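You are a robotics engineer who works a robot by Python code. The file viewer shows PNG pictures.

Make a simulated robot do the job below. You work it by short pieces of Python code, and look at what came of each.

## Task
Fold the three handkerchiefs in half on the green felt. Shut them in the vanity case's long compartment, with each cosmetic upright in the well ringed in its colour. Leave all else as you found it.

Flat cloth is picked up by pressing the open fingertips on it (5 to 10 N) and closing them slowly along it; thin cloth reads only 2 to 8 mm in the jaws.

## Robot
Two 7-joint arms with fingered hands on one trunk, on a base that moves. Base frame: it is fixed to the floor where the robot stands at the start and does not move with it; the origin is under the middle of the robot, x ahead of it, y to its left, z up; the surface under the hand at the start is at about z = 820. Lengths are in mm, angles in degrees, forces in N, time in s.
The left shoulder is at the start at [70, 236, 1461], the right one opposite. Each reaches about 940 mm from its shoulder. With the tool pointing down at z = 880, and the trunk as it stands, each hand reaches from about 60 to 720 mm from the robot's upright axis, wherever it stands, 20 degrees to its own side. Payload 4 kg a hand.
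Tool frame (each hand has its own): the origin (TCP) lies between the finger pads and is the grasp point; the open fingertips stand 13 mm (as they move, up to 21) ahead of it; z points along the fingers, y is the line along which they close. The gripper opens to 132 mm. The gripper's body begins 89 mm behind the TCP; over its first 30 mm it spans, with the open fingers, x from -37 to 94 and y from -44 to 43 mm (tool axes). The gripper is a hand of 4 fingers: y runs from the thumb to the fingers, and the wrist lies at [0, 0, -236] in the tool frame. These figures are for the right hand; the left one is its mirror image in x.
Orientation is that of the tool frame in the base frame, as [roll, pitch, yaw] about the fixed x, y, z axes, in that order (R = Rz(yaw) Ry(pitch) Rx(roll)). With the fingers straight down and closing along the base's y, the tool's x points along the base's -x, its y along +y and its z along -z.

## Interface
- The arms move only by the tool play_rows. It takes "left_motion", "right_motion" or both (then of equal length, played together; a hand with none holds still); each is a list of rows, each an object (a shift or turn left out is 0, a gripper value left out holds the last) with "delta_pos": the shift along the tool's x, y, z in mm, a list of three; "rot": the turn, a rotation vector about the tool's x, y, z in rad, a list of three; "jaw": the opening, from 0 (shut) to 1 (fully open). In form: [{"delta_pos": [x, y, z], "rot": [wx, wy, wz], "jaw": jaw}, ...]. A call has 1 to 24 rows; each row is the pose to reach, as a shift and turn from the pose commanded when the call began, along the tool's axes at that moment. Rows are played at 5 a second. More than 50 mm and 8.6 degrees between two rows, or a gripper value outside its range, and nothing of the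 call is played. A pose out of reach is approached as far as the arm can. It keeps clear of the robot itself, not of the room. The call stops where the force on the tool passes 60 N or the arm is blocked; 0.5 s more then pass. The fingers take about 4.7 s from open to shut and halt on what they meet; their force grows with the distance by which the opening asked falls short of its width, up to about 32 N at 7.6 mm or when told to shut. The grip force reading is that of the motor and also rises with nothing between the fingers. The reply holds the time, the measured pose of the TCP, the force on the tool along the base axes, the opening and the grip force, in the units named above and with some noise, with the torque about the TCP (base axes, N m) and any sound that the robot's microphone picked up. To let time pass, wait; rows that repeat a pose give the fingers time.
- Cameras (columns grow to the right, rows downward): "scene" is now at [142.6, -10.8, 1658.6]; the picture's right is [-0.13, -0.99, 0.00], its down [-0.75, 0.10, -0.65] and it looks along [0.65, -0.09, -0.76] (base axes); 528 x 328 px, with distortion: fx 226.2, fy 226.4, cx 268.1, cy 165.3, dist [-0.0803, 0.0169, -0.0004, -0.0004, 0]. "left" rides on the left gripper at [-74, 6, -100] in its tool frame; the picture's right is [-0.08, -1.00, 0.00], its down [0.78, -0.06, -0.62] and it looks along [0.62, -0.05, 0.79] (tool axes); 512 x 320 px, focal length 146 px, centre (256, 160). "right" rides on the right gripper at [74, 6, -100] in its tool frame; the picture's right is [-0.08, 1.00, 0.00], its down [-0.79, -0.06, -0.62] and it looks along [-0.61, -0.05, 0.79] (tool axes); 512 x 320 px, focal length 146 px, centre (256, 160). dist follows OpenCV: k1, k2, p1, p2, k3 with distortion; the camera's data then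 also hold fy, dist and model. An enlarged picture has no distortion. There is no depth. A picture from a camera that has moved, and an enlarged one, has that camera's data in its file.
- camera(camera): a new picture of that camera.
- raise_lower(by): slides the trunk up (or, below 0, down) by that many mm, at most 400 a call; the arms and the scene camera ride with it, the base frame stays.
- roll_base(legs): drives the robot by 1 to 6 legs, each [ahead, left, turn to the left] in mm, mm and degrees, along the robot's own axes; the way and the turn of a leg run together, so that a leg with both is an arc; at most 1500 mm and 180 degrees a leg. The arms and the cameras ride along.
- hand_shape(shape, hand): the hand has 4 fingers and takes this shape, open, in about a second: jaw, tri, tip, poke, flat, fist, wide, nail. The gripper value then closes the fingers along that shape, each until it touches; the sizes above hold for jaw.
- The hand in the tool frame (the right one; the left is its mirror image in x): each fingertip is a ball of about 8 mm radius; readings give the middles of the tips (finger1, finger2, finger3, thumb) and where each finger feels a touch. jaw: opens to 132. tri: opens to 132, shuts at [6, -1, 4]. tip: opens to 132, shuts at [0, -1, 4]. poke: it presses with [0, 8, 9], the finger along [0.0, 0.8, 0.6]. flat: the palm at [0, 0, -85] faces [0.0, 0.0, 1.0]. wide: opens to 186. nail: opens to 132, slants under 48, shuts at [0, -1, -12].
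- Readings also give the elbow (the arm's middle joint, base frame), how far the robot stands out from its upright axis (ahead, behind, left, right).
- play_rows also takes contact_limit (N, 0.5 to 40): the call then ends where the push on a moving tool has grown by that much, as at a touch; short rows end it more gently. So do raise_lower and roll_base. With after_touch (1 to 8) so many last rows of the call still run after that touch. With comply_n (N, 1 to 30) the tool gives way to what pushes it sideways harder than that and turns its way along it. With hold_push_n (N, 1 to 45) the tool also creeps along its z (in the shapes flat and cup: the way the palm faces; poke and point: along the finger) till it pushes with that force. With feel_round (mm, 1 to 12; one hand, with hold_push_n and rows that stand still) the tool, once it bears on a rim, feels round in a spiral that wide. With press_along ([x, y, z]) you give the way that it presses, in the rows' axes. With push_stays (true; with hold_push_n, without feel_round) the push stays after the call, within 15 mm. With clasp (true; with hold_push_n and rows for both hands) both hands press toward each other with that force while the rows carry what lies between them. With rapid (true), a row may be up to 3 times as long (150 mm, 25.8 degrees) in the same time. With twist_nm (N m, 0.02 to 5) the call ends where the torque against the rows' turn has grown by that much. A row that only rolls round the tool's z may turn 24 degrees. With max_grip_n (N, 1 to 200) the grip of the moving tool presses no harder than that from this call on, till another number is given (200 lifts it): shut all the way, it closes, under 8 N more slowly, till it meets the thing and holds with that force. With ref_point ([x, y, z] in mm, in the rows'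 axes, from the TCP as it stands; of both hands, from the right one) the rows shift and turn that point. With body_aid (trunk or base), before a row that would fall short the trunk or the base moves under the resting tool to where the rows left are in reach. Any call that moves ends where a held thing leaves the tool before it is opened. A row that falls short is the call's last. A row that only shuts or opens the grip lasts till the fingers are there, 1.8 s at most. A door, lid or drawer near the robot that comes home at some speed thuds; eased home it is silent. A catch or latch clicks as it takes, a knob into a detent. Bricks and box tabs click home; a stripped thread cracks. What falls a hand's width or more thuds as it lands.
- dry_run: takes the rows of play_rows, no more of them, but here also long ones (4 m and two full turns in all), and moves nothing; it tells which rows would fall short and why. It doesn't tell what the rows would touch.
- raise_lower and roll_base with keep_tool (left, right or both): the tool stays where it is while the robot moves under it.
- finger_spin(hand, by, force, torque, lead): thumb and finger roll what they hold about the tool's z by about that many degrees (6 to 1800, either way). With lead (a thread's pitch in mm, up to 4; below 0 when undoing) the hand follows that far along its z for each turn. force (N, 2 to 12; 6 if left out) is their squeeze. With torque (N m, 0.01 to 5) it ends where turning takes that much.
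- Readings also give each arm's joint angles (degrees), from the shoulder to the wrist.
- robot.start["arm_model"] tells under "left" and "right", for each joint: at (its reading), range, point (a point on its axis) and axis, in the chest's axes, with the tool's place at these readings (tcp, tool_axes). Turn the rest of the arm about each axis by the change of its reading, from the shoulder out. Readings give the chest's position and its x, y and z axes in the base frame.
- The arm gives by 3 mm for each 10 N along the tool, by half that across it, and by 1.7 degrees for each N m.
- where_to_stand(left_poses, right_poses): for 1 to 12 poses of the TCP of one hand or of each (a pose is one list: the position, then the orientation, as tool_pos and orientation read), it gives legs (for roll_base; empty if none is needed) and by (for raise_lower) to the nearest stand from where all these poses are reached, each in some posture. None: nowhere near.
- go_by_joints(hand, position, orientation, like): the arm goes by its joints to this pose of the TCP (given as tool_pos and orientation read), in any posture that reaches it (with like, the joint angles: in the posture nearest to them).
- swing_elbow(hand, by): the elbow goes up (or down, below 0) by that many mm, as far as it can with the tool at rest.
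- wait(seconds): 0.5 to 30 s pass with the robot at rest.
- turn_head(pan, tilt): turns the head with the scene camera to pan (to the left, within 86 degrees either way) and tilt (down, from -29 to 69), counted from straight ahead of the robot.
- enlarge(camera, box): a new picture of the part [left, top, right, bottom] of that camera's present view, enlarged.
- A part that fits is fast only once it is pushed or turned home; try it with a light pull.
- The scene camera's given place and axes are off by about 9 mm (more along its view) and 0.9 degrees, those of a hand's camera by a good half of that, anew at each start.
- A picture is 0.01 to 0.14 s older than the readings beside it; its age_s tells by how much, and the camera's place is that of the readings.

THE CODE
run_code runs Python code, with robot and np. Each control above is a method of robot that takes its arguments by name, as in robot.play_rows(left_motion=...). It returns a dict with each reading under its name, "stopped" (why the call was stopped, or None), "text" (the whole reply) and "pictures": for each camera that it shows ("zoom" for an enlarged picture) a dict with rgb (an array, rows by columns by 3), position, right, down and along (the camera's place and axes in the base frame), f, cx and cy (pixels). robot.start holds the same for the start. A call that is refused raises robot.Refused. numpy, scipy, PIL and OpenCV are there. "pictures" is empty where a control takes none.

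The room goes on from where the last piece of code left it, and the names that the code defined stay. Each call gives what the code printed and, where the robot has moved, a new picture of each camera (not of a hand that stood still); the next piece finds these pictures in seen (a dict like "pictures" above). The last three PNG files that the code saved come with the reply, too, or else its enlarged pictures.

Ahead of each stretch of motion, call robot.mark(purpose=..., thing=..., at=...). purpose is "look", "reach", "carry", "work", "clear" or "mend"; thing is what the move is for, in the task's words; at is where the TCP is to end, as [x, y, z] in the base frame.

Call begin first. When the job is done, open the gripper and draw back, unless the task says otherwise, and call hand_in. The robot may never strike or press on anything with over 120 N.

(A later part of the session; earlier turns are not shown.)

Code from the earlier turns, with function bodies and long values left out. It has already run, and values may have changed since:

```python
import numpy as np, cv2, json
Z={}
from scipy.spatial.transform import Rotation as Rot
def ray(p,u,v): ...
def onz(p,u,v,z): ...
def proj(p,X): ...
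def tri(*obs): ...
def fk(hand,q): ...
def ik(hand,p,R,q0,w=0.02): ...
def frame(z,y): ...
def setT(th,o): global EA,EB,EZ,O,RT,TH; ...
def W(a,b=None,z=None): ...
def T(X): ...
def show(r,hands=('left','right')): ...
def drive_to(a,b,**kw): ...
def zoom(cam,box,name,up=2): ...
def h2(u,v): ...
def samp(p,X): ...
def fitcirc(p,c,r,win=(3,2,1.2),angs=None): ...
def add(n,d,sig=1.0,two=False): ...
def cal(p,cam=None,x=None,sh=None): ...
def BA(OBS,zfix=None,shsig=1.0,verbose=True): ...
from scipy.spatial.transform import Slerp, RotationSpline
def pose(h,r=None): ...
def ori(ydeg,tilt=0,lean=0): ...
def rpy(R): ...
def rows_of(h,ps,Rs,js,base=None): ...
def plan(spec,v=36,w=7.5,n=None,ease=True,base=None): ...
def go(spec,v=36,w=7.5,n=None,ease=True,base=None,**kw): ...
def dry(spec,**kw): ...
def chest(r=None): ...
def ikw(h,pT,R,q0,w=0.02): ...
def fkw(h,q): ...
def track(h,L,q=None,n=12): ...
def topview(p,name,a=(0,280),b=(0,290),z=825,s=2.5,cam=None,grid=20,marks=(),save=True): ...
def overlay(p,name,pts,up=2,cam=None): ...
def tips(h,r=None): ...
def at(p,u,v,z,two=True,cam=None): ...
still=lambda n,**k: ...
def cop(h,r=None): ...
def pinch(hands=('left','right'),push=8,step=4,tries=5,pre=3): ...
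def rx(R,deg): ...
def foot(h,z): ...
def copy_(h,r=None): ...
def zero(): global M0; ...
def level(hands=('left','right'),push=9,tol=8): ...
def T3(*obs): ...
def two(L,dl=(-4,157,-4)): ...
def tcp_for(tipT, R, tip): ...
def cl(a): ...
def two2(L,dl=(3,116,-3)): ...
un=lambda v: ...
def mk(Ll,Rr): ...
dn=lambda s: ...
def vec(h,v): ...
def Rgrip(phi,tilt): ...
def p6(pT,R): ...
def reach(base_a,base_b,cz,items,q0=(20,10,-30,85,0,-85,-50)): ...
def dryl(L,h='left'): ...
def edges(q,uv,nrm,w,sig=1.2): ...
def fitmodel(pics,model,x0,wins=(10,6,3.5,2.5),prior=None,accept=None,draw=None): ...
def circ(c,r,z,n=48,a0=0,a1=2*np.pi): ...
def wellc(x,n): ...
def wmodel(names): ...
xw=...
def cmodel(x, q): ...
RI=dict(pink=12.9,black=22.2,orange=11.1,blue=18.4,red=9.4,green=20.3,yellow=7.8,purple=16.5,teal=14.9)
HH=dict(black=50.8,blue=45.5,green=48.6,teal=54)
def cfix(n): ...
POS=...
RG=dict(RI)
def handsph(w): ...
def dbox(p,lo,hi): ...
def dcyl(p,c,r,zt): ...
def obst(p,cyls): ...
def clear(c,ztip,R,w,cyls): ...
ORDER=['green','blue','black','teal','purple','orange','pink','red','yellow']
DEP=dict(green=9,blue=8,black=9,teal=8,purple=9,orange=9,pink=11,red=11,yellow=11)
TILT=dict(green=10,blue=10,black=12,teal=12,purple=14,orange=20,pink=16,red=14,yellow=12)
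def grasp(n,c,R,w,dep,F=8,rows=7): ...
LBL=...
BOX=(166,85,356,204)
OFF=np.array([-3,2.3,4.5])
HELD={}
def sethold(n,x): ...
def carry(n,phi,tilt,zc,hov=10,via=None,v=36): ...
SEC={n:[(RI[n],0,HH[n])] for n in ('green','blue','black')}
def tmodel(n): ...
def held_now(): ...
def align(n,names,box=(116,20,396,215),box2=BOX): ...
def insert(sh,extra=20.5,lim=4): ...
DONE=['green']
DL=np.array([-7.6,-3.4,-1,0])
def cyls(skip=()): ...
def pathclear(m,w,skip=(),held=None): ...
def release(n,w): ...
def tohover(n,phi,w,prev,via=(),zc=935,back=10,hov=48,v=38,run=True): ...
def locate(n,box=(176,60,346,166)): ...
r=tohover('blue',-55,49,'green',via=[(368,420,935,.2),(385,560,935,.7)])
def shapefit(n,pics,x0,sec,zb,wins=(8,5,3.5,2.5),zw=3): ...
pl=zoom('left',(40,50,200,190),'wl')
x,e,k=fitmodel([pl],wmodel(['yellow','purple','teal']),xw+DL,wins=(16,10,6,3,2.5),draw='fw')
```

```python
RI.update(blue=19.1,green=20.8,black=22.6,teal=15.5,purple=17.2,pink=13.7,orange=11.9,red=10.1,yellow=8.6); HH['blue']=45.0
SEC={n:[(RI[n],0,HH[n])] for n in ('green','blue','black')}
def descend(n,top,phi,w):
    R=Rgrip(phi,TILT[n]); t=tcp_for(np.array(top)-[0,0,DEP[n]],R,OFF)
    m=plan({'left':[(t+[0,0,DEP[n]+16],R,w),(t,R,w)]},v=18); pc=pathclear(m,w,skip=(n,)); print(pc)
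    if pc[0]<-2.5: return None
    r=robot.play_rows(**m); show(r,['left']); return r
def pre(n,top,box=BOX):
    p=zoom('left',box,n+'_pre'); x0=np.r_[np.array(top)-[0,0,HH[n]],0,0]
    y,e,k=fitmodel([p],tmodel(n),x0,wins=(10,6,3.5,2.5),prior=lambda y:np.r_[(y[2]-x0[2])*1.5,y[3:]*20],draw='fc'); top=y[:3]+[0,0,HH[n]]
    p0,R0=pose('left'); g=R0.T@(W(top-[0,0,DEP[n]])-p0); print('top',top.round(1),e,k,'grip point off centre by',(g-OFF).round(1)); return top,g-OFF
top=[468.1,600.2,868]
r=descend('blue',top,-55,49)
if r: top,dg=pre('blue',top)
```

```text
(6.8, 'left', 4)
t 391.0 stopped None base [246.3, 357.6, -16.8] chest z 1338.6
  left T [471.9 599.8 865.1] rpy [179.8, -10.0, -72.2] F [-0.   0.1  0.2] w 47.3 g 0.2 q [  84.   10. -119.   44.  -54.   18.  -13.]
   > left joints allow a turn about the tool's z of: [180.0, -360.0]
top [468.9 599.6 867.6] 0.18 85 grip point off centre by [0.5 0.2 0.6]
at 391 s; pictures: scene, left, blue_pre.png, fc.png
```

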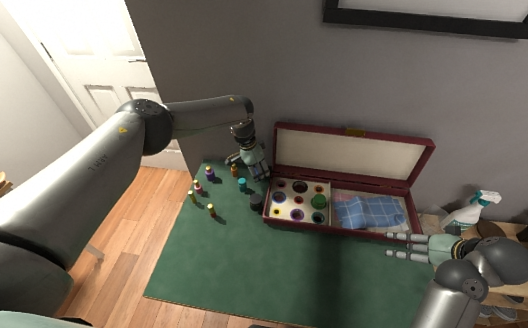

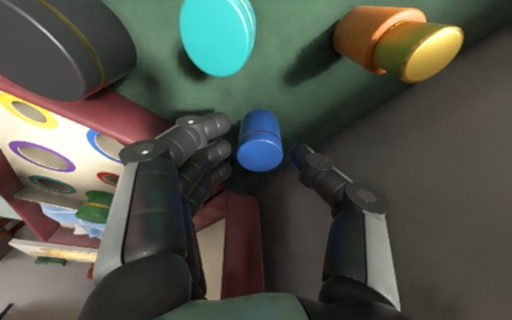

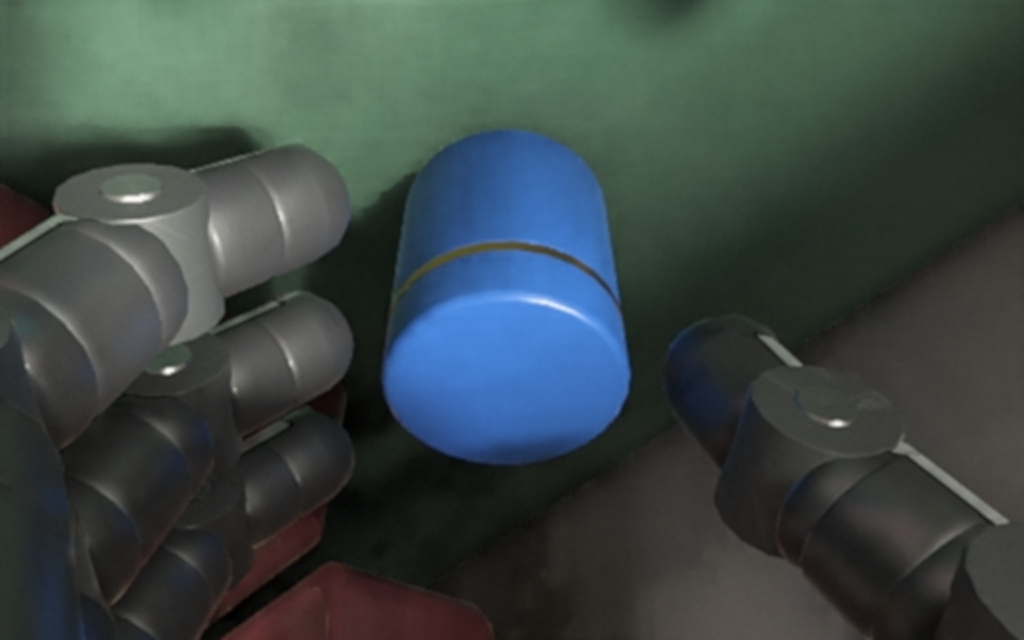

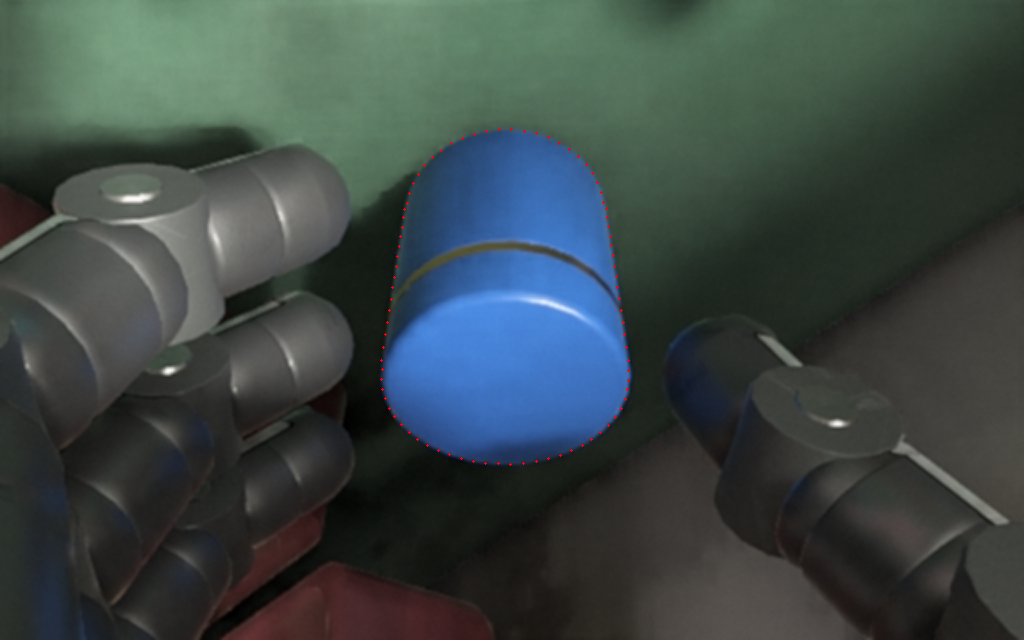

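```python
def close(n,top,dg=None,F=8,rows=6):
    d=[0,0,0] if dg is None or np.hypot(dg[0],dg[1])<1.2 else [float(dg[0]),float(dg[1]),0]
    robot.mark(purpose='reach',thing=LBL[n],at=pose('left')[0].tolist())
    r=robot.play_rows(left_motion=([{'delta_pos':d}] if any(d) else [])+[{'delta_pos':d,'jaw':0} for _ in range(rows)],max_grip_n=F); show(r,['left']); print(np.round(r['left_fingertips'],1))
    p=zoom('left',BOX,n+'_in'); x0=np.r_[np.array(top)-[0,0,HH[n]],0,0]
    y,e,k=fitmodel([p],tmodel(n),x0,wins=(10,6,3.5,2.5),prior=lambda y:np.r_[(y[2]-x0[2])*6,y[3:]*3],draw='fc'); print('in hand',y.round(1),e,k,'moved',(y-x0).round(1))
    sethold(n,y[:3]+[0,0,HH[n]]); return r,y
def carry(n,phi,zc,hov=9,via=None,v=36,up=None):
    R=Rgrip(phi,TILT[n]); p0,R0=pose('left'); c=wellc(xw+DL,n); t=tcp_for(c+[0,0,hov],R,HELD['bot']); s=T(p0)
    zt=tcp_for([0,0,zc],R,HELD['bot'])[2]; S=Slerp([0,1],Rot.from_matrix([R0,R])); vv=np.r_[via,0] if via else None
    def u(a,b): d=np.array(b,float)-a; d[2]=0; return d/np.linalg.norm(d)
    L=[(s+[0,0,.7*(zt-s[2])],R0),(np.r_[(s+u(s,vv if via else t)*22)[:2],zt],S(.06).as_matrix())]+([(np.r_[via,zt],S(.5).as_matrix())] if via else [])+[(np.r_[(t-u(vv if via else s,t)*16)[:2],zt],S(.97).as_matrix()),(t,R)]
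    m=plan({'left':L},v=v); tx=robot.dry_run(**m)['text']; pc=pathclear(m,2*RG[n],skip=(n,))
    cy=cyls((n,)); ic=min((round(float(obst(T(p0+R0@np.array(w['delta_pos'])+R0@Rot.from_rotvec(w['rot']).as_matrix()@HELD['bot'])-DL[:3]+RI[n]*np.array([np.cos(a),np.sin(a),0]),cy)[0]),1),i) for i,w in enumerate(m['left_motion']) for a in np.arange(0,6.28,.5))
    print(len(m['left_motion']),tx.split('\n')[0],'hand',pc,'item',ic)
    if 'every row is in reach' not in tx or pc[0]<-2 or ic[0]<2: return None
    robot.mark(purpose='carry',thing=LBL[n],at=W(t-[0,0,hov+18]).tolist())
    r=robot.play_rows(**m); show(r,['left']); return r
r,y=close('blue',top,dg)
if r['left_grasp_force']>3 and np.abs(y[3:]).max()<2:
    r=carry('blue',-55,886,via=(405,570))
    if r: c,y,x0,xx=align('blue',['yellow','purple','red','pink','black','blue'])
```

```text
t 393.9 stopped None base [246.3, 357.6, -16.8] chest z 1338.6
  left T [471.9 600.1 865.3] rpy [179.8, -10.0, -72.2] F [-0.1  0.3  0.2] w 24.0 g 8.1 q [  84.   10. -119.   44.  -54.   18.  -13.]
   > left_touch: [[-16.5, 5.9, 6.3], [0.9, 18.7, 5.9], [16.9, 10.6, 4.6], [1.3, -18.3, 4.0]]
   > left joints allow a turn about the tool's z of: [180.0, -360.0]
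[[-22.7   6.5   4.5]
 [  0.   25.1   4.7]
 [ 22.6  12.9   5.4]
 [  0.8 -25.6   2.8]]
in hand [470.  599.4 822.7  -0.3  -0.4] 0.53 60 moved [ 1.1 -0.2  0.  -0.3 -0.4]
8 every row is in reach hand (12.0, 'wall', 0) item (8.4, 7)
t 396.0 stopped None base [246.3, 357.6, -16.7] chest z 1338.7
  left T [370.7 503.9 898.6] rpy [180.0, -10.0, -71.8] F [-0.   0.4 -0.3] w 24.0 g 7.9 q [  88.   15. -111.   78.  -58.    1.    9.]
   > left_touch: [[-17.8, 6.5, 5.7], [1.6, 19.5, 5.5], [17.7, 10.4, 5.0], [0.8, -18.3, 4.0]]
   > left joints allow a turn about the tool's z of: [200.0, -180.0]
tray [367.4 435.2 848.1  -1.6] 0.32 176 offset [-7.7 -1.9 -1.3 -0.2]
held: expected [368.9 503.3 856.   -0.2  -0.1] fit [369.1 503.9 855.5  -0.2  -2.7] 0.36 64
well [369.3 505.7 848.1] shift needed [ 0.2  1.8 -7.4] by expected [ 0.5  2.4 -7.9]
at 396 s; pictures: scene, left, fw.png, hv2.png, fc.png
```

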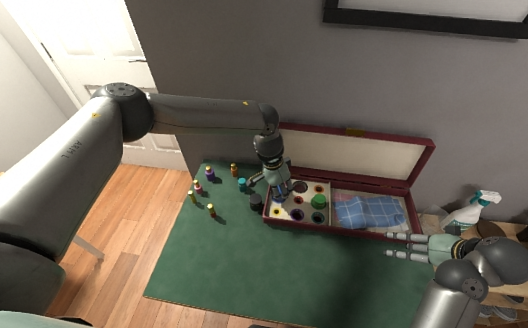

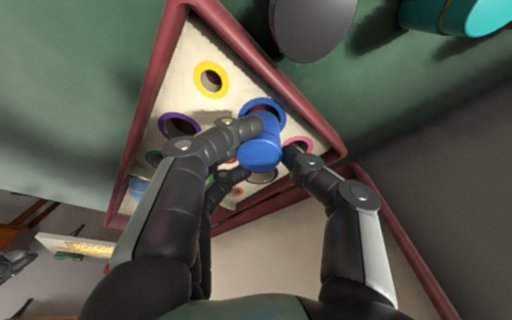

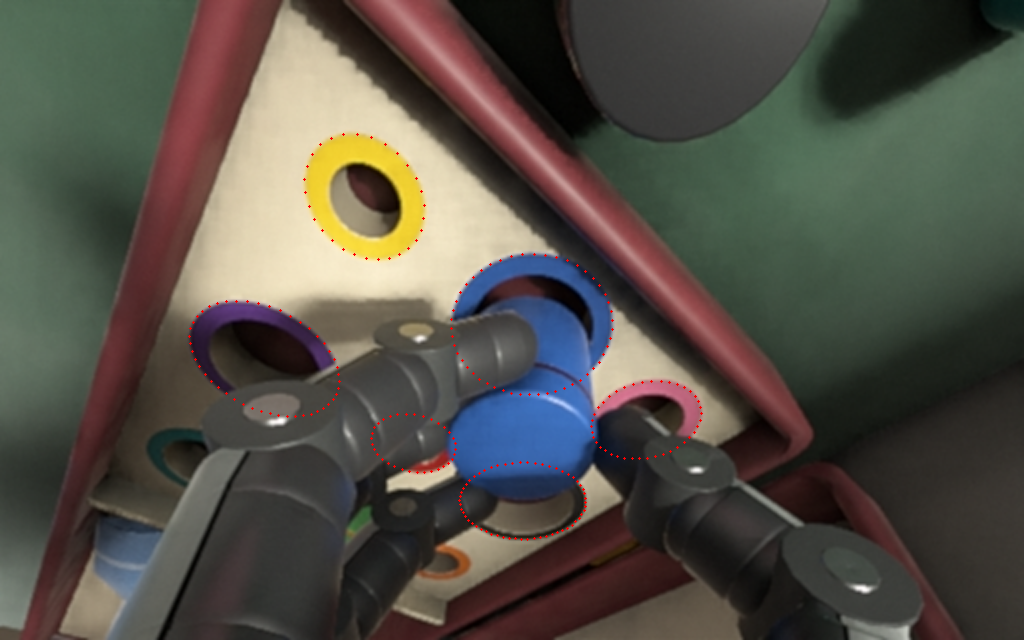

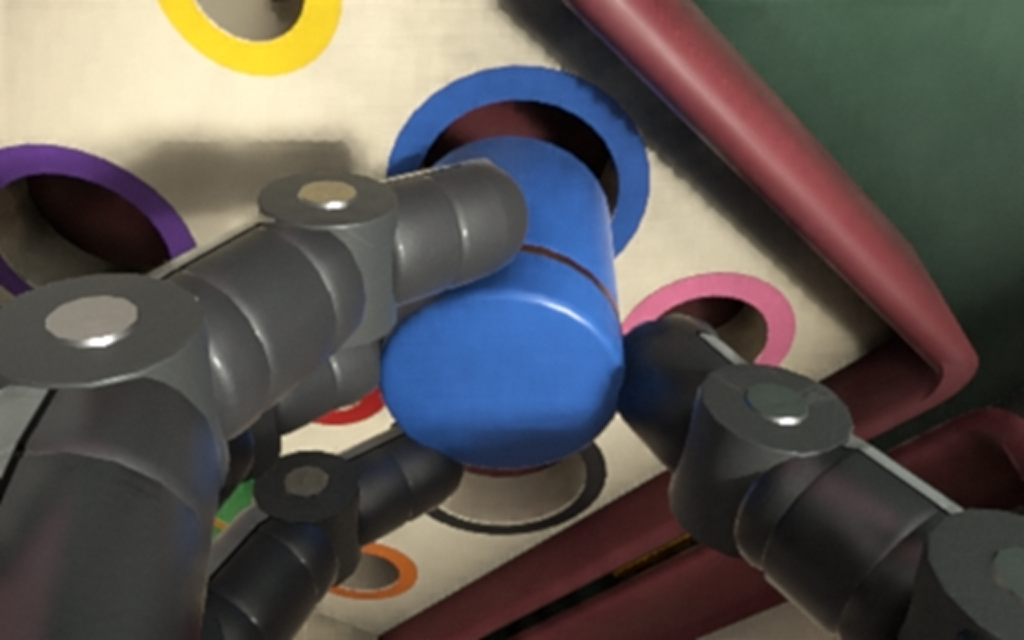

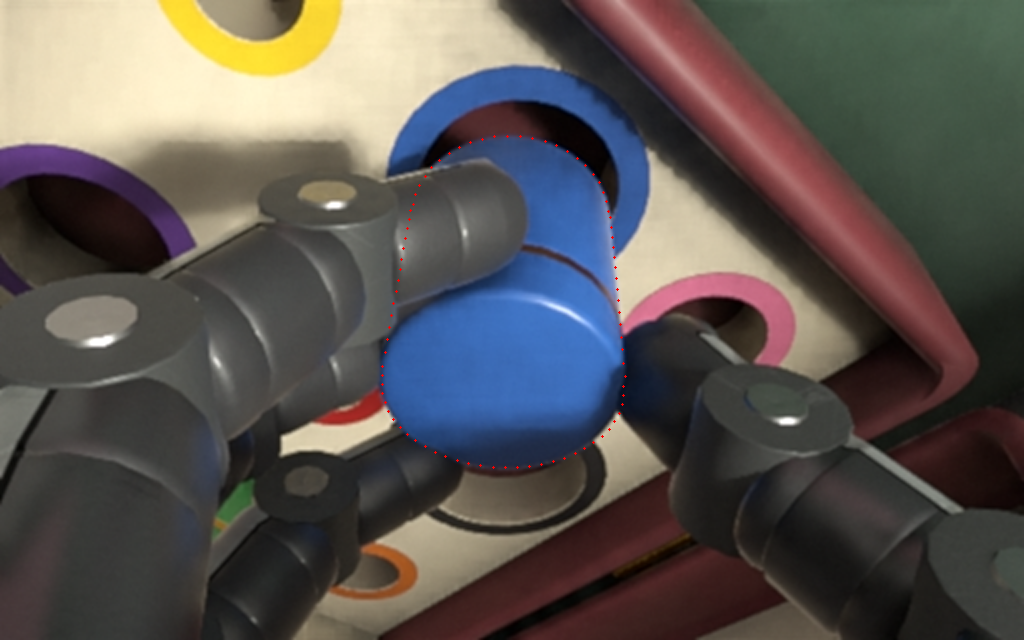

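```python
r,dz=insert([.3,1.9,-7.6])
p=zoom('left',BOX,'zl')
```

```text
t 398.6 stopped stopped in row 9 (left hand): the force on the tool changed by as much as was asked; the commanded pose now lies on the row's line, as far along as the tool got base [246.3, 357.5, -16.7] chest z 1339.0
  left T [371.8 505.1 872.5] rpy [180.0, -10.1, -71.8] F [0.2 0.2 0.9] w 24.0 g 7.9 q [  86.   14. -114.   75.  -55.    1.    8.]
   > left_touch: [[-16.9, 5.7, 6.6], [0.9, 19.4, 5.2], [16.7, 9.4, 4.6], [1.0, -17.9, 3.9]]
   > left joints allow a turn about the tool's z of: [200.0, -190.0]
   > stopped in row 9 (left hand): the force on the tool changed by as much as was asked; the commanded pose now lies on the row's line, as far along as the tool got
below the rim by 18.5
at 399 s; pictures: scene, left, zl.png
```

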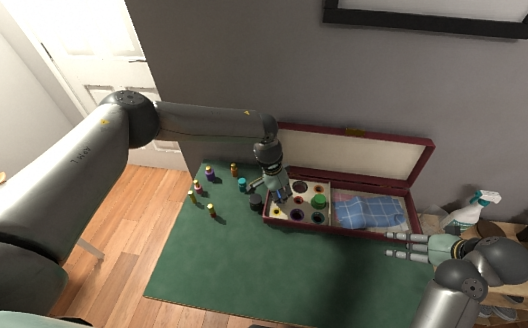

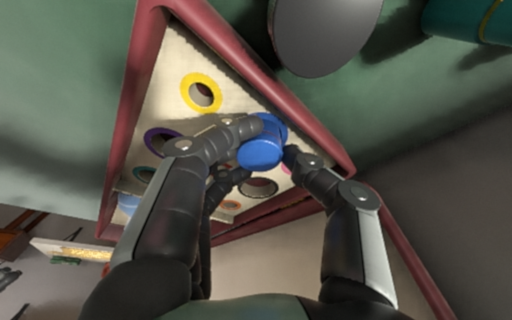

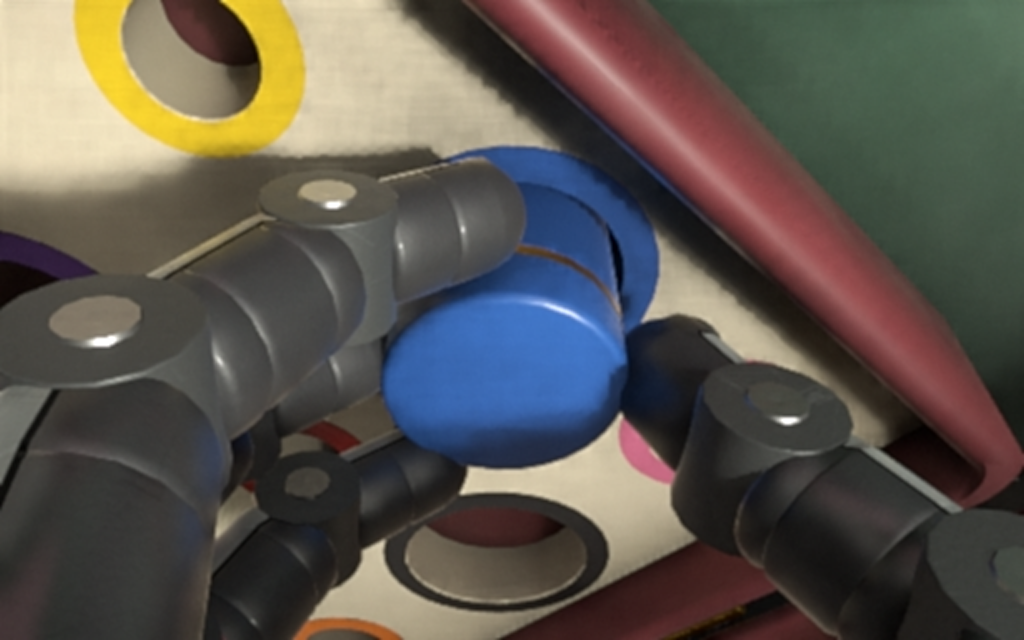

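```python
r=release('blue',46); DONE.append('blue')
for tl_ in (12,16,20):
    for dep in (8,9): print(tl_,dep,[(ph,)+tuple(str(v) for v in clear(POS['black'],821.5+HH['black']-dep,Rgrip(ph,tl_),55,cyls(('black',)))) for ph in (-80,-90,-100)],[(ph,)+tuple(str(v) for v in clear(wellc(xw,'black'),831.4+HH['black']-dep,Rgrip(ph,tl_),53,cyls(('black',)))) for ph in (-5,-15,-25)])
```

```text
t 400.3 stopped None base [246.3, 357.6, -16.8] chest z 1339.0
  left T [371.1 505.9 871.4] rpy [180.0, -10.1, -71.8] F [0.2 0.2 0.1] w 47.5 g 0.0 q [  86.   14. -114.   75.  -55.    0.    8.]
   > left joints allow a turn about the tool's z of: [200.0, -190.0]
[[-23.3  30.7   4.5]
 [  0.1  31.5   4.5]
 [ 23.   30.1   4.5]
 [  0.  -34.8   3.7]]
12 8 [(-80, '-3.4', 'left'), (-90, '1.9', 'left'), (-100, '8.3', 'left')] [(-5, '6.7', 'back'), (-15, '9.6', 'green'), (-25, '7.8', 'back')]
12 9 [(-80, '-3.9', 'left'), (-90, '1.7', 'left'), (-100, '8.1', 'left')] [(-5, '5.9', 'back'), (-15, '9.5', 'green'), (-25, '7.3', 'back')]
16 8 [(-80, '-2.0', 'left'), (-90, '2.8', 'left'), (-100, '9.0', 'left')] [(-5, '8.3', 'back'), (-15, '9.2', 'green'), (-25, '7.8', 'back')]
16 9 [(-80, '-2.7', 'left'), (-90, '2.4', 'left'), (-100, '8.8', 'left')] [(-5, '7.4', 'back'), (-15, '8.4', 'tray'), (-25, '7.3', 'back')]
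20 8 [(-80, '-0.6', 'left'), (-90, '4.0', 'left'), (-100, '9.9', 'left')] [(-5, '7.8', 'tray'), (-15, '7.8', 'tray'), (-25, '7.8', 'back')]
20 9 [(-80, '-1.3', 'left'), (-90, '3.5', 'left'), (-100, '9.6', 'left')] [(-5, '6.8', 'tray'), (-15, '6.8', 'tray'), (-25, '6.8', 'tray')]
at 400 s; pictures: scene, left
```

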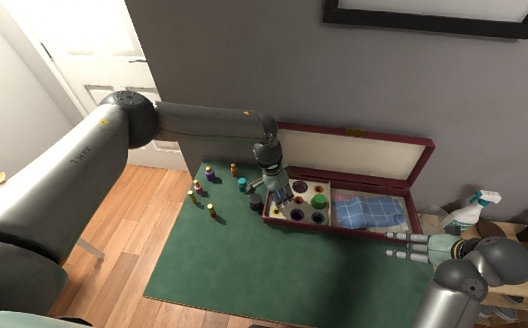

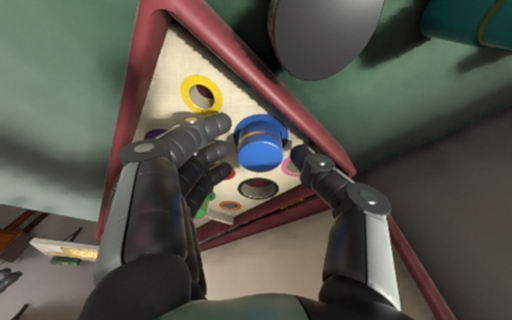

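```python
TILT['black']=14; DEP['black']=8.5; RG['black']=22.6; DL=np.array([-7.6,-2.4,-.5,0])
def locate(n,box=(176,60,346,166),zw=1.5):
    p=zoom('left',box,n+'_hv'); x0=np.r_[np.array([*POS[n],822.3])+DL[:3],0,0]
    y,e,k=fitmodel([p],tmodel(n),x0,wins=(16,10,6,3.5,2.5),prior=lambda y:np.r_[(y[2]-x0[2])*zw,y[3:]*20],draw='fc'); print(n,'base at',y.round(1),e,k,'offset',(y[:3]-np.array([*POS[n],821.5])).round(1))
    return y[:3]+[0,0,HH[n]]
r=tohover('black',-100,56,'blue',via=[(358,545,925,.5)],back=8,hov=44)
if r: top=locate('black')
```

```text
9 every row is in reach (14.1, 'left', 0)
t 403.2 stopped None base [246.3, 357.6, -16.8] chest z 1339.9
  left T [341.6 588.5 921. ] rpy [-179.9, -14.0, -116.9] F [ 0.2  0.2 -0.1] w 55.7 g 0.0 q [  96.   27. -121.   86.  -51.   16.  -39.]
   > left joints allow a turn about the tool's z of: [140.0, -220.0]
black base at [340.3 585.6 820.3  -0.    0. ] 0.53 58 offset [-5.1 -0.6 -1.2]
at 403 s; pictures: scene, left, black_hv.png, fc.png
```

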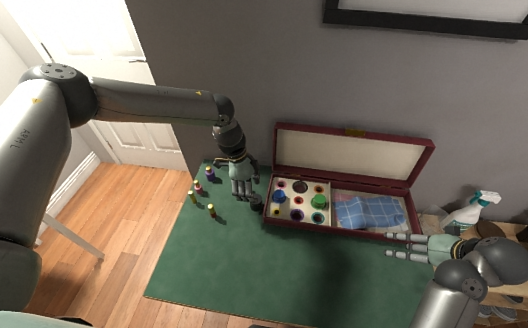

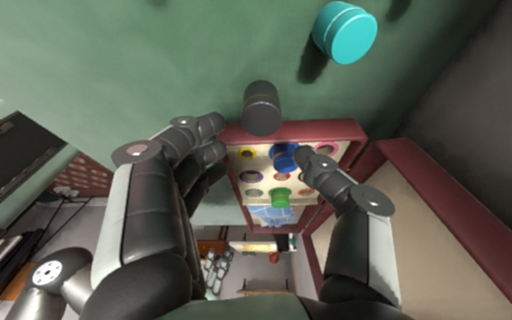

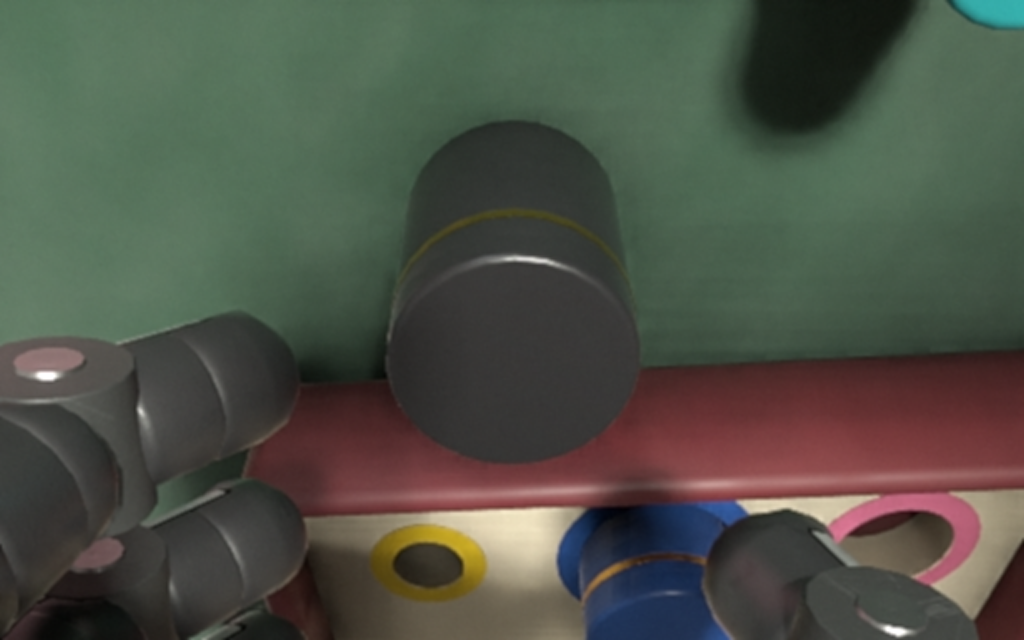

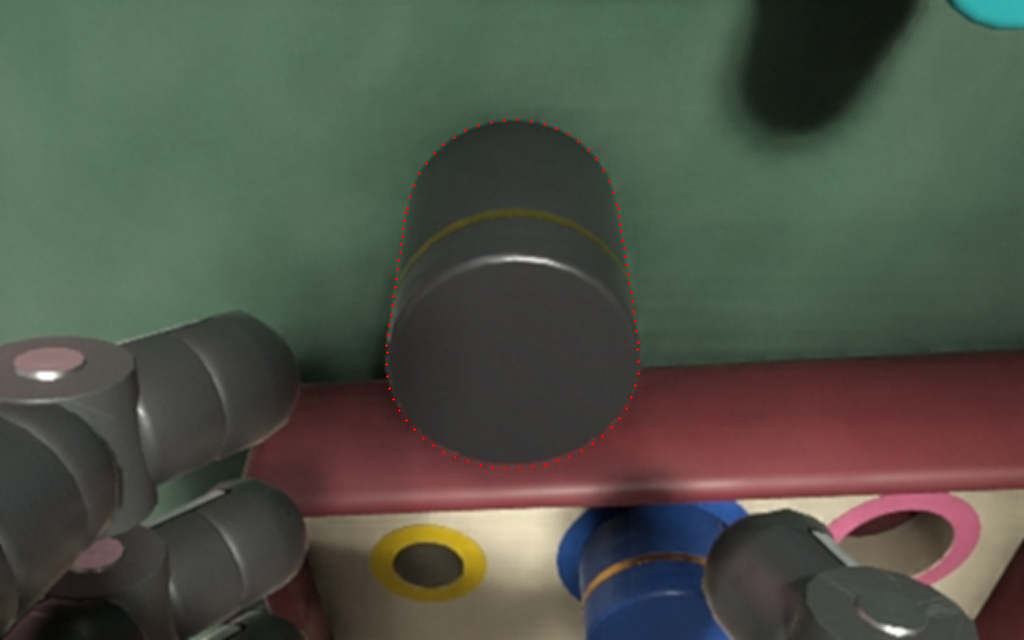

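```python
pl=zoom('left',(206,130,346,218),'wl'); x,e,k=fitmodel([pl],wmodel(['yellow','purple','teal','pink','red']),xw+DL,wins=(16,10,6,3,2.5),draw='fw'); print((x-xw).round(1),e,k)
zb=822.3+(x-xw)[2]
y,e,k=shapefit('black',[Z['black_hv']],[340.3,585.6],[(22.5,0,36),(22.5,36,50)],zb); print(y.round(1),e,k)
```

```text
[-4.4  0.5 -1.3  0. ] 0.3 174
[340.4 586.3 821.   22.2  22.7  36.   49.5] 0.29 87
at 403 s; pictures: wl.png, fw.png, fc.png
```

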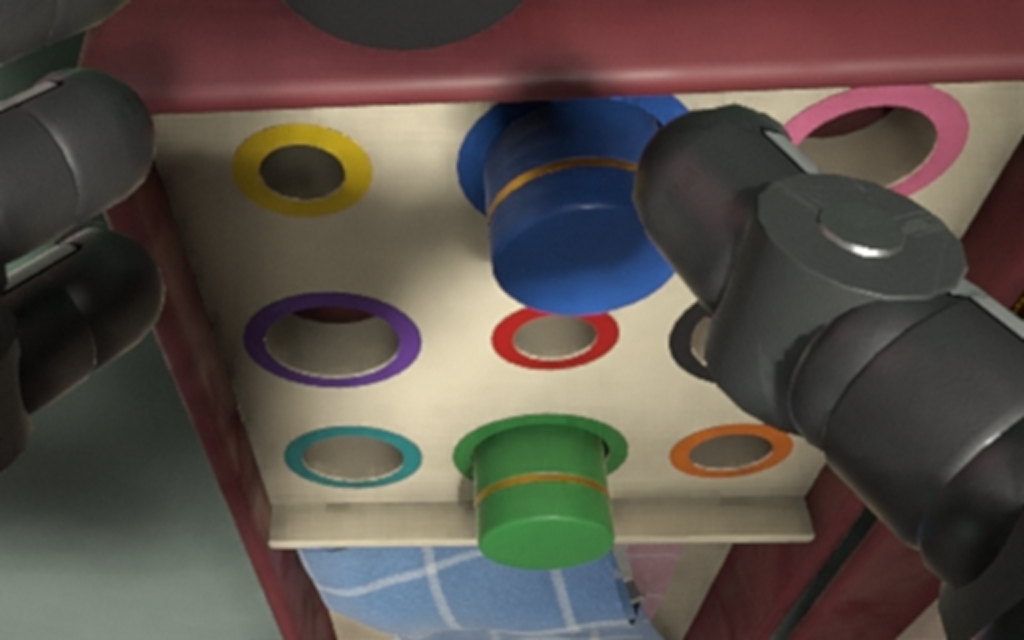

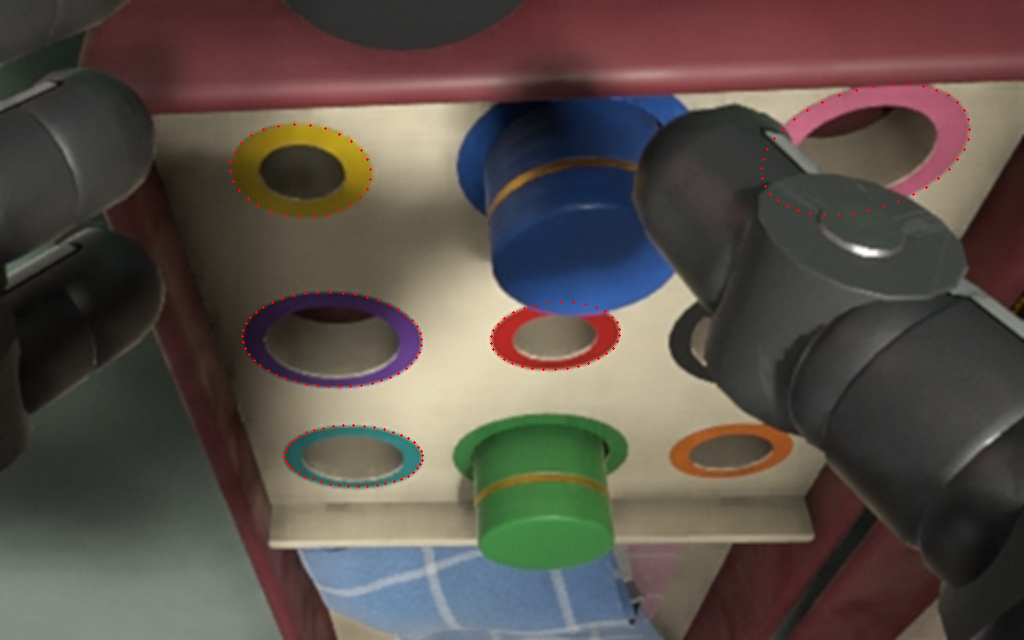

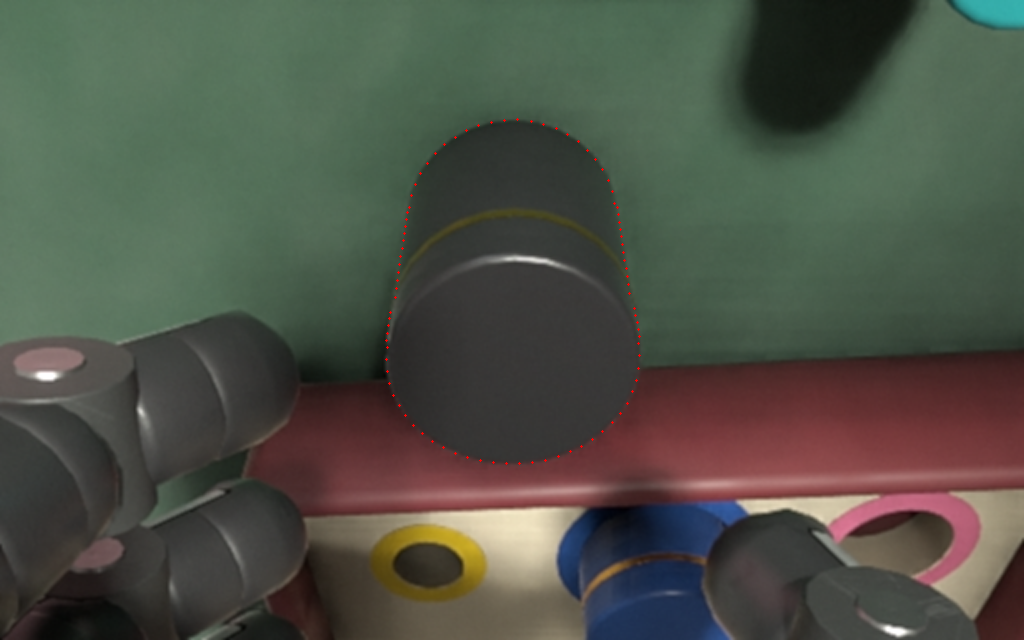

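```python
HH['black']=49.6; SEC['black']=[(22.3,0,36),(22.6,36,49.6)]
top=np.array([340.4,586.2,870.5]); DLk=DL.copy(); DL=np.array([-4.6,.3,-1.3,0])
r=descend('black',top,-100,56); DL=DLk
if r:
    top,dg=pre('black',top)
    if np.abs(dg).max()<3 and np.linalg.norm(r['left_wrist_force'])<1.5: r,y=close('black',top,dg)
```

```text
(8.1, 'left', 4)
t 404.6 stopped None base [246.3, 357.6, -16.8] chest z 1339.9
  left T [341.7 584.4 867.2] rpy [179.9, -14.0, -117.4] F [ 0.2  0.1 -0.1] w 55.7 g 0.1 q [  90.   24. -122.   80.  -48.   14.  -42.]
   > left joints allow a turn about the tool's z of: [140.0, -230.0]
top [340.7 586.9 871.3] 0.33 72 grip point off centre by [-0.2 -0.9 -0.8]
t 407.6 stopped None base [246.3, 357.5, -16.8] chest z 1339.9
  left T [341.8 584.4 866.9] rpy [179.9, -14.0, -117.4] F [ 0.3 -0.1  0.1] w 33.9 g 7.7 q [  90.   24. -122.   80.  -48.   14.  -42.]
   > left_touch: [[-18.0, 13.6, 5.5], [-0.4, 22.4, 4.9], [18.2, 14.2, 4.4], [0.3, -21.8, 3.5]]
   > left joints allow a turn about the tool's z of: [140.0, -230.0]
[[-23.1  16.6   4.6]
 [ -0.1  28.4   5. ]
 [ 23.4  16.5   5.4]
 [ -0.4 -30.3   3.1]]
in hand [340.7 586.4 821.8  -0.   -0.1] 0.62 61 moved [ 0.  -0.4  0.1 -0.  -0.1]
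at 408 s; pictures: scene, left, black_pre.png, black_in.png, fc.png
```

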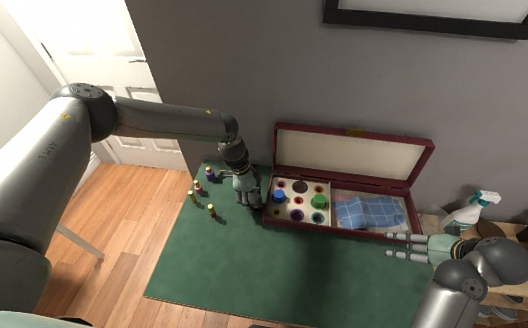

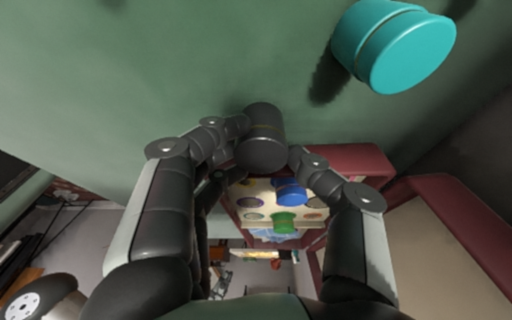

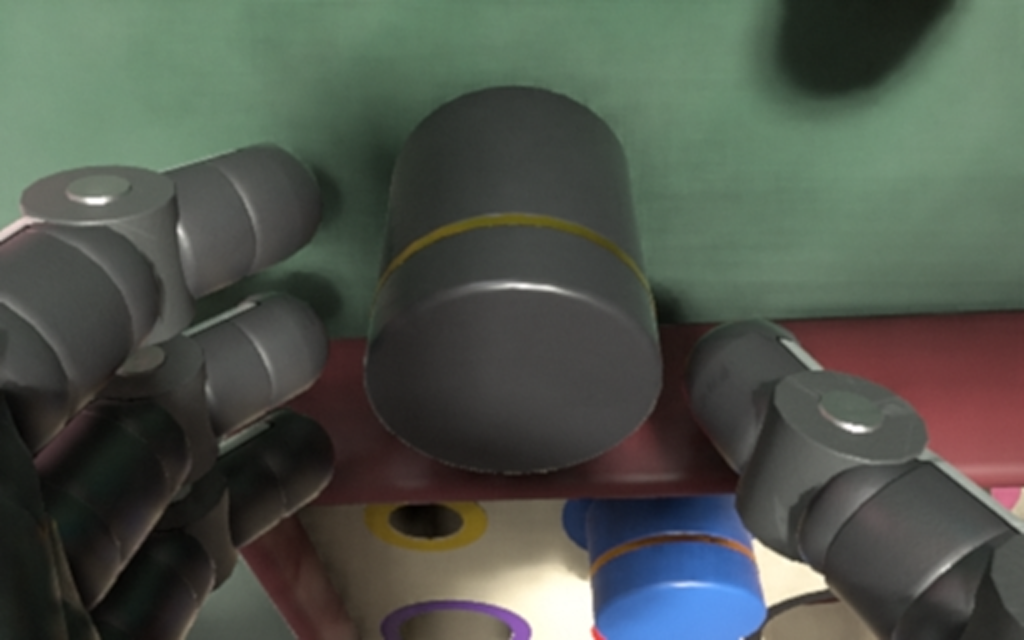

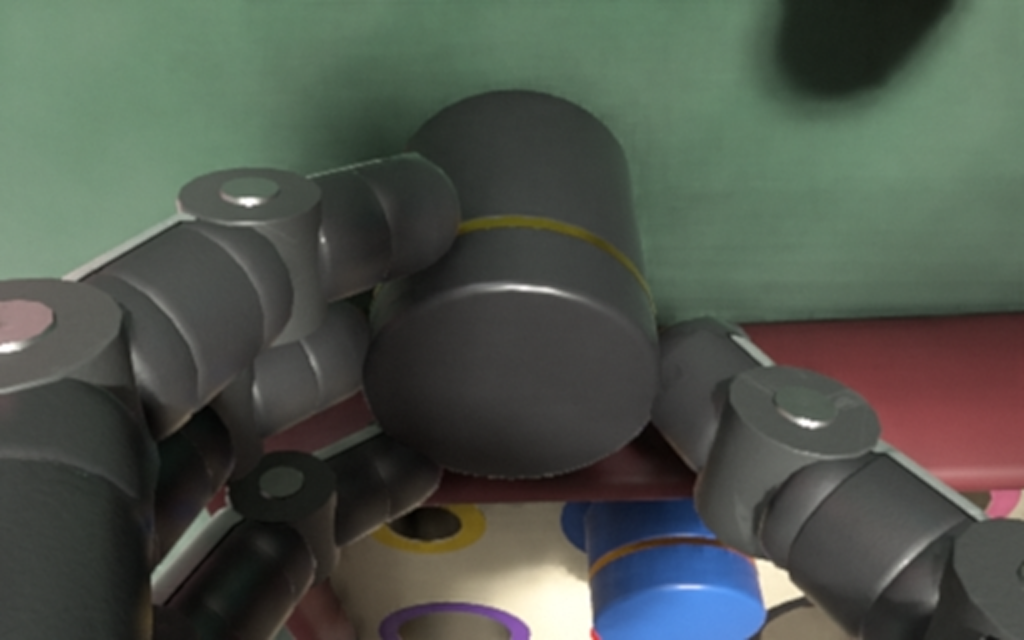

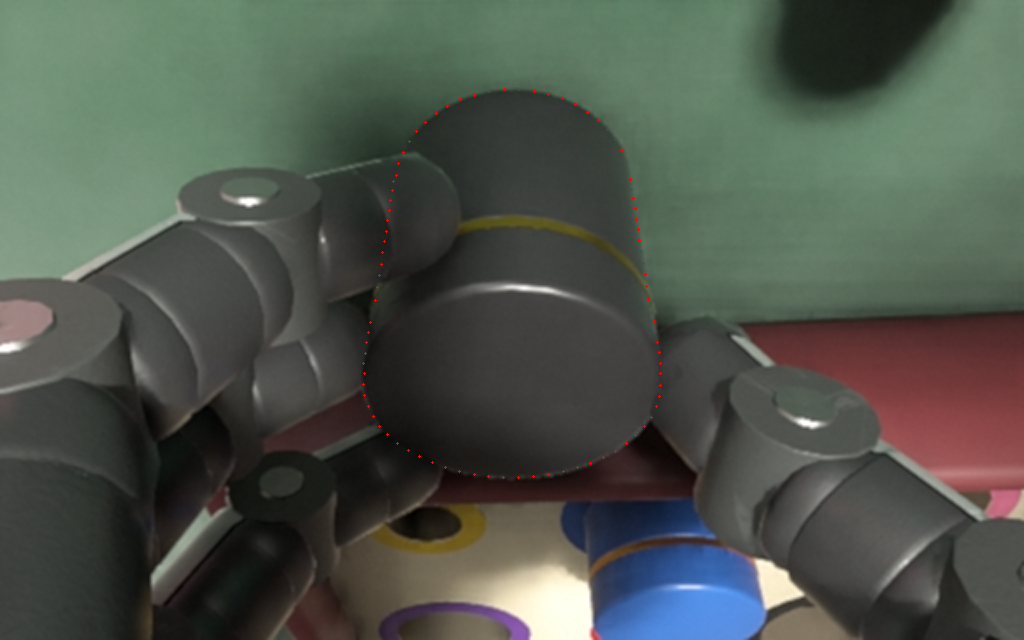

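```python
r=carry('black',-15,892,via=(362,490))
if r: c,y,x0,xx=align('black',['yellow','purple','red','pink','black','teal','orange'])
```

```text
16 every row is in reach hand (16.9, 'lid', 15) item (5.6, 15)
t 411.4 stopped None base [246.3, 357.6, -16.8] chest z 1337.9
  left T [429.8 434.2 902.7] rpy [-179.3, -14.2, -32.3] F [ 0.   0.2 -0.8] w 33.9 g 7.7 q [  84.   -2. -107.   56.  -63.   -6.   43.]
   > left_touch: [[-17.9, 12.9, 6.0], [-0.4, 22.0, 4.3], [18.6, 13.0, 3.9], [0.0, -22.5, 3.5]]
   > left joints allow a turn about the tool's z of: [240.0, -250.0]
tray [367.3 431.7 847.7  -1.5] 0.16 128 offset [-7.7 -5.4 -1.7 -0.2]
held: expected [428.  433.8 857.6  -0.4  -0.7] fit [426.7 434.3 858.1  -1.3  -0.7] 0.41 70
well [427.1 430.1 847.7] shift needed [  0.4  -4.2 -10.4] by expected [-0.9 -3.7 -9.9]
at 411 s; pictures: scene, left, fw.png, hv2.png, fc.png
```

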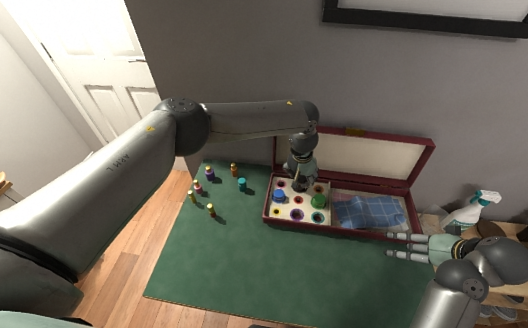

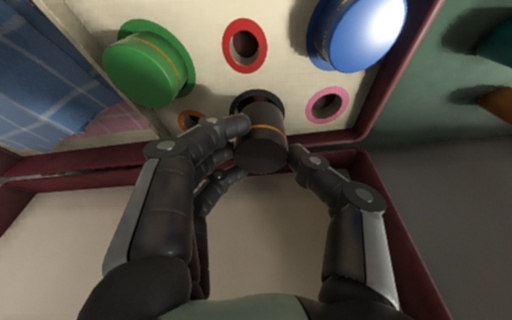

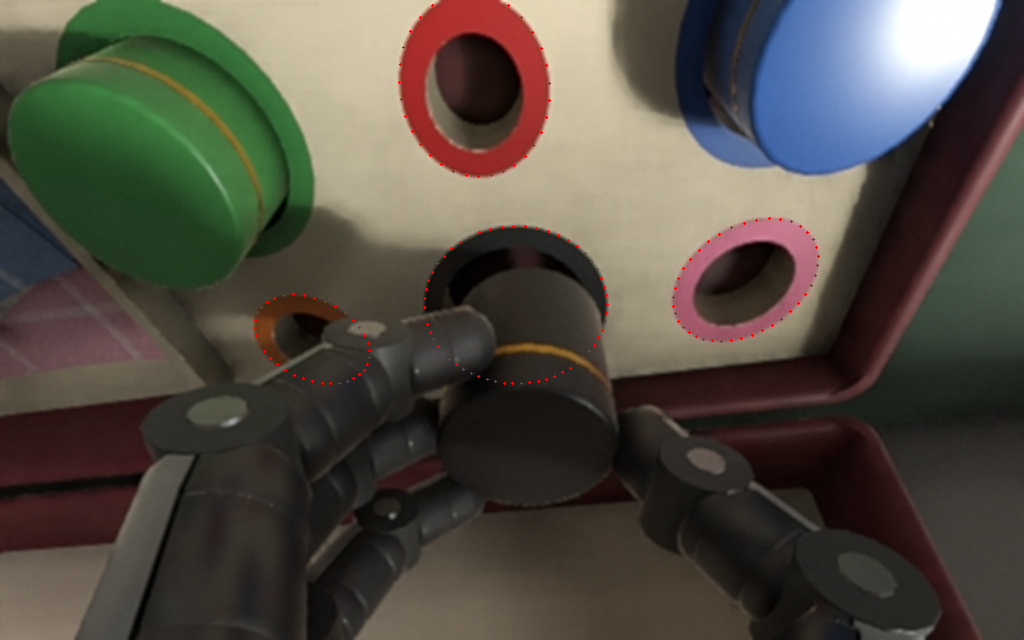

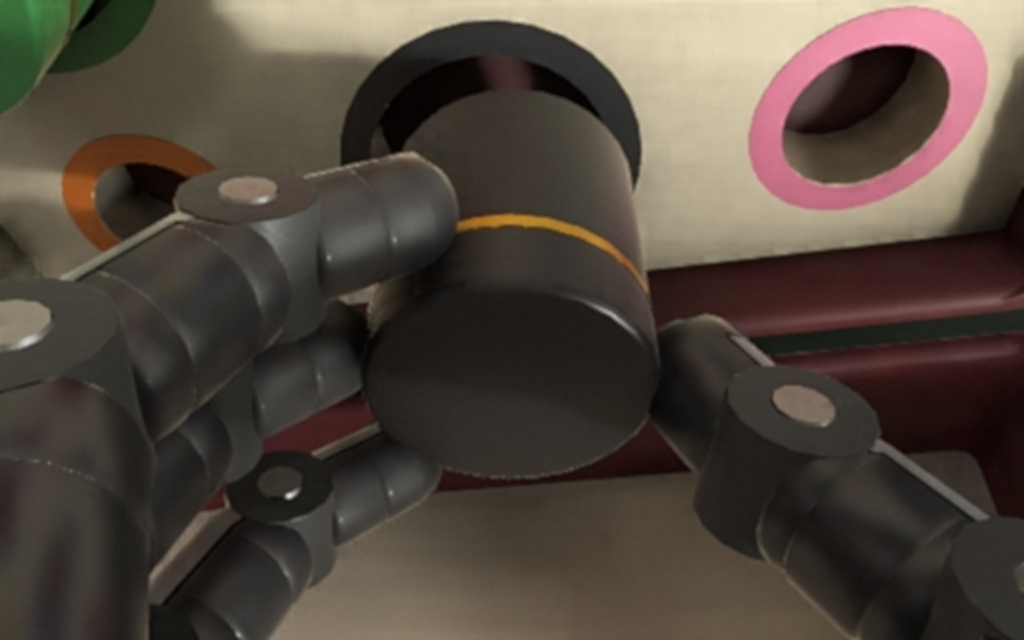

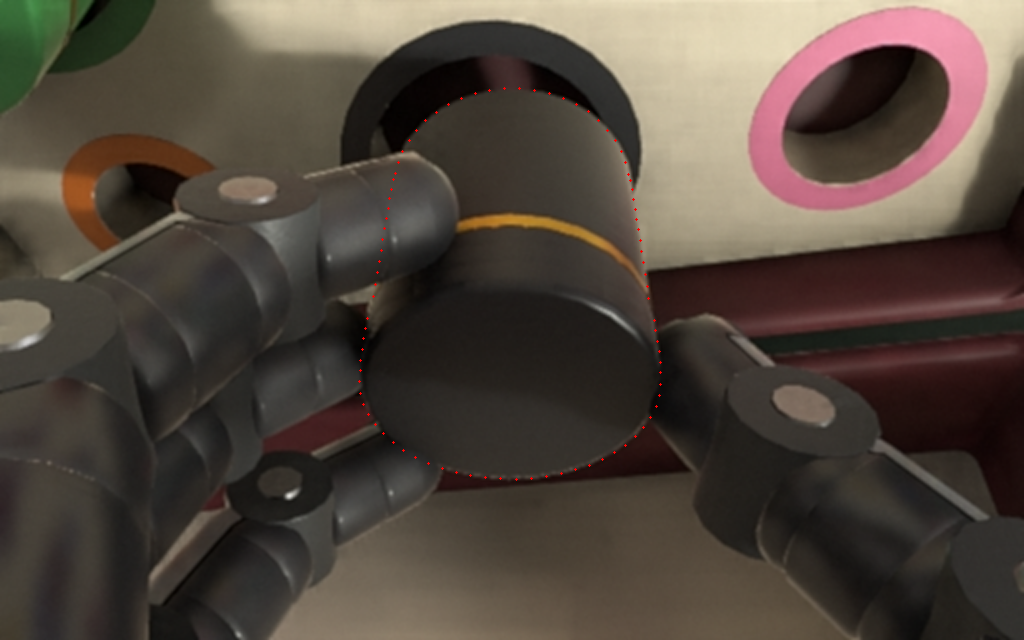

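```python
r,dz=insert([-.5,-3.9,-10.1])
p=zoom('left',BOX,'zl')
```

```text
t 414.0 stopped stopped in row 9 (left hand): the force on the tool changed by as much as was asked; the commanded pose now lies on the row's line, as far along as the tool got base [246.3, 357.5, -16.8] chest z 1337.8
  left T [429.8 429.6 875.4] rpy [-179.4, -14.2, -32.3] F [0.4 0.2 0.2] w 33.7 g 7.2 q [  81.   -4. -108.   52.  -60.   -7.   41.]
   > left_touch: [[-18.1, 13.0, 6.4], [-0.3, 21.1, 5.3], [17.7, 13.3, 4.1], [0.3, -23.0, 3.6]]
   > left joints allow a turn about the tool's z of: [240.0, -250.0]
   > stopped in row 9 (left hand): the force on the tool changed by as much as was asked; the commanded pose now lies on the row's line, as far along as the tool got
below the rim by 17.2
at 414 s; pictures: scene, left, zl.png
```

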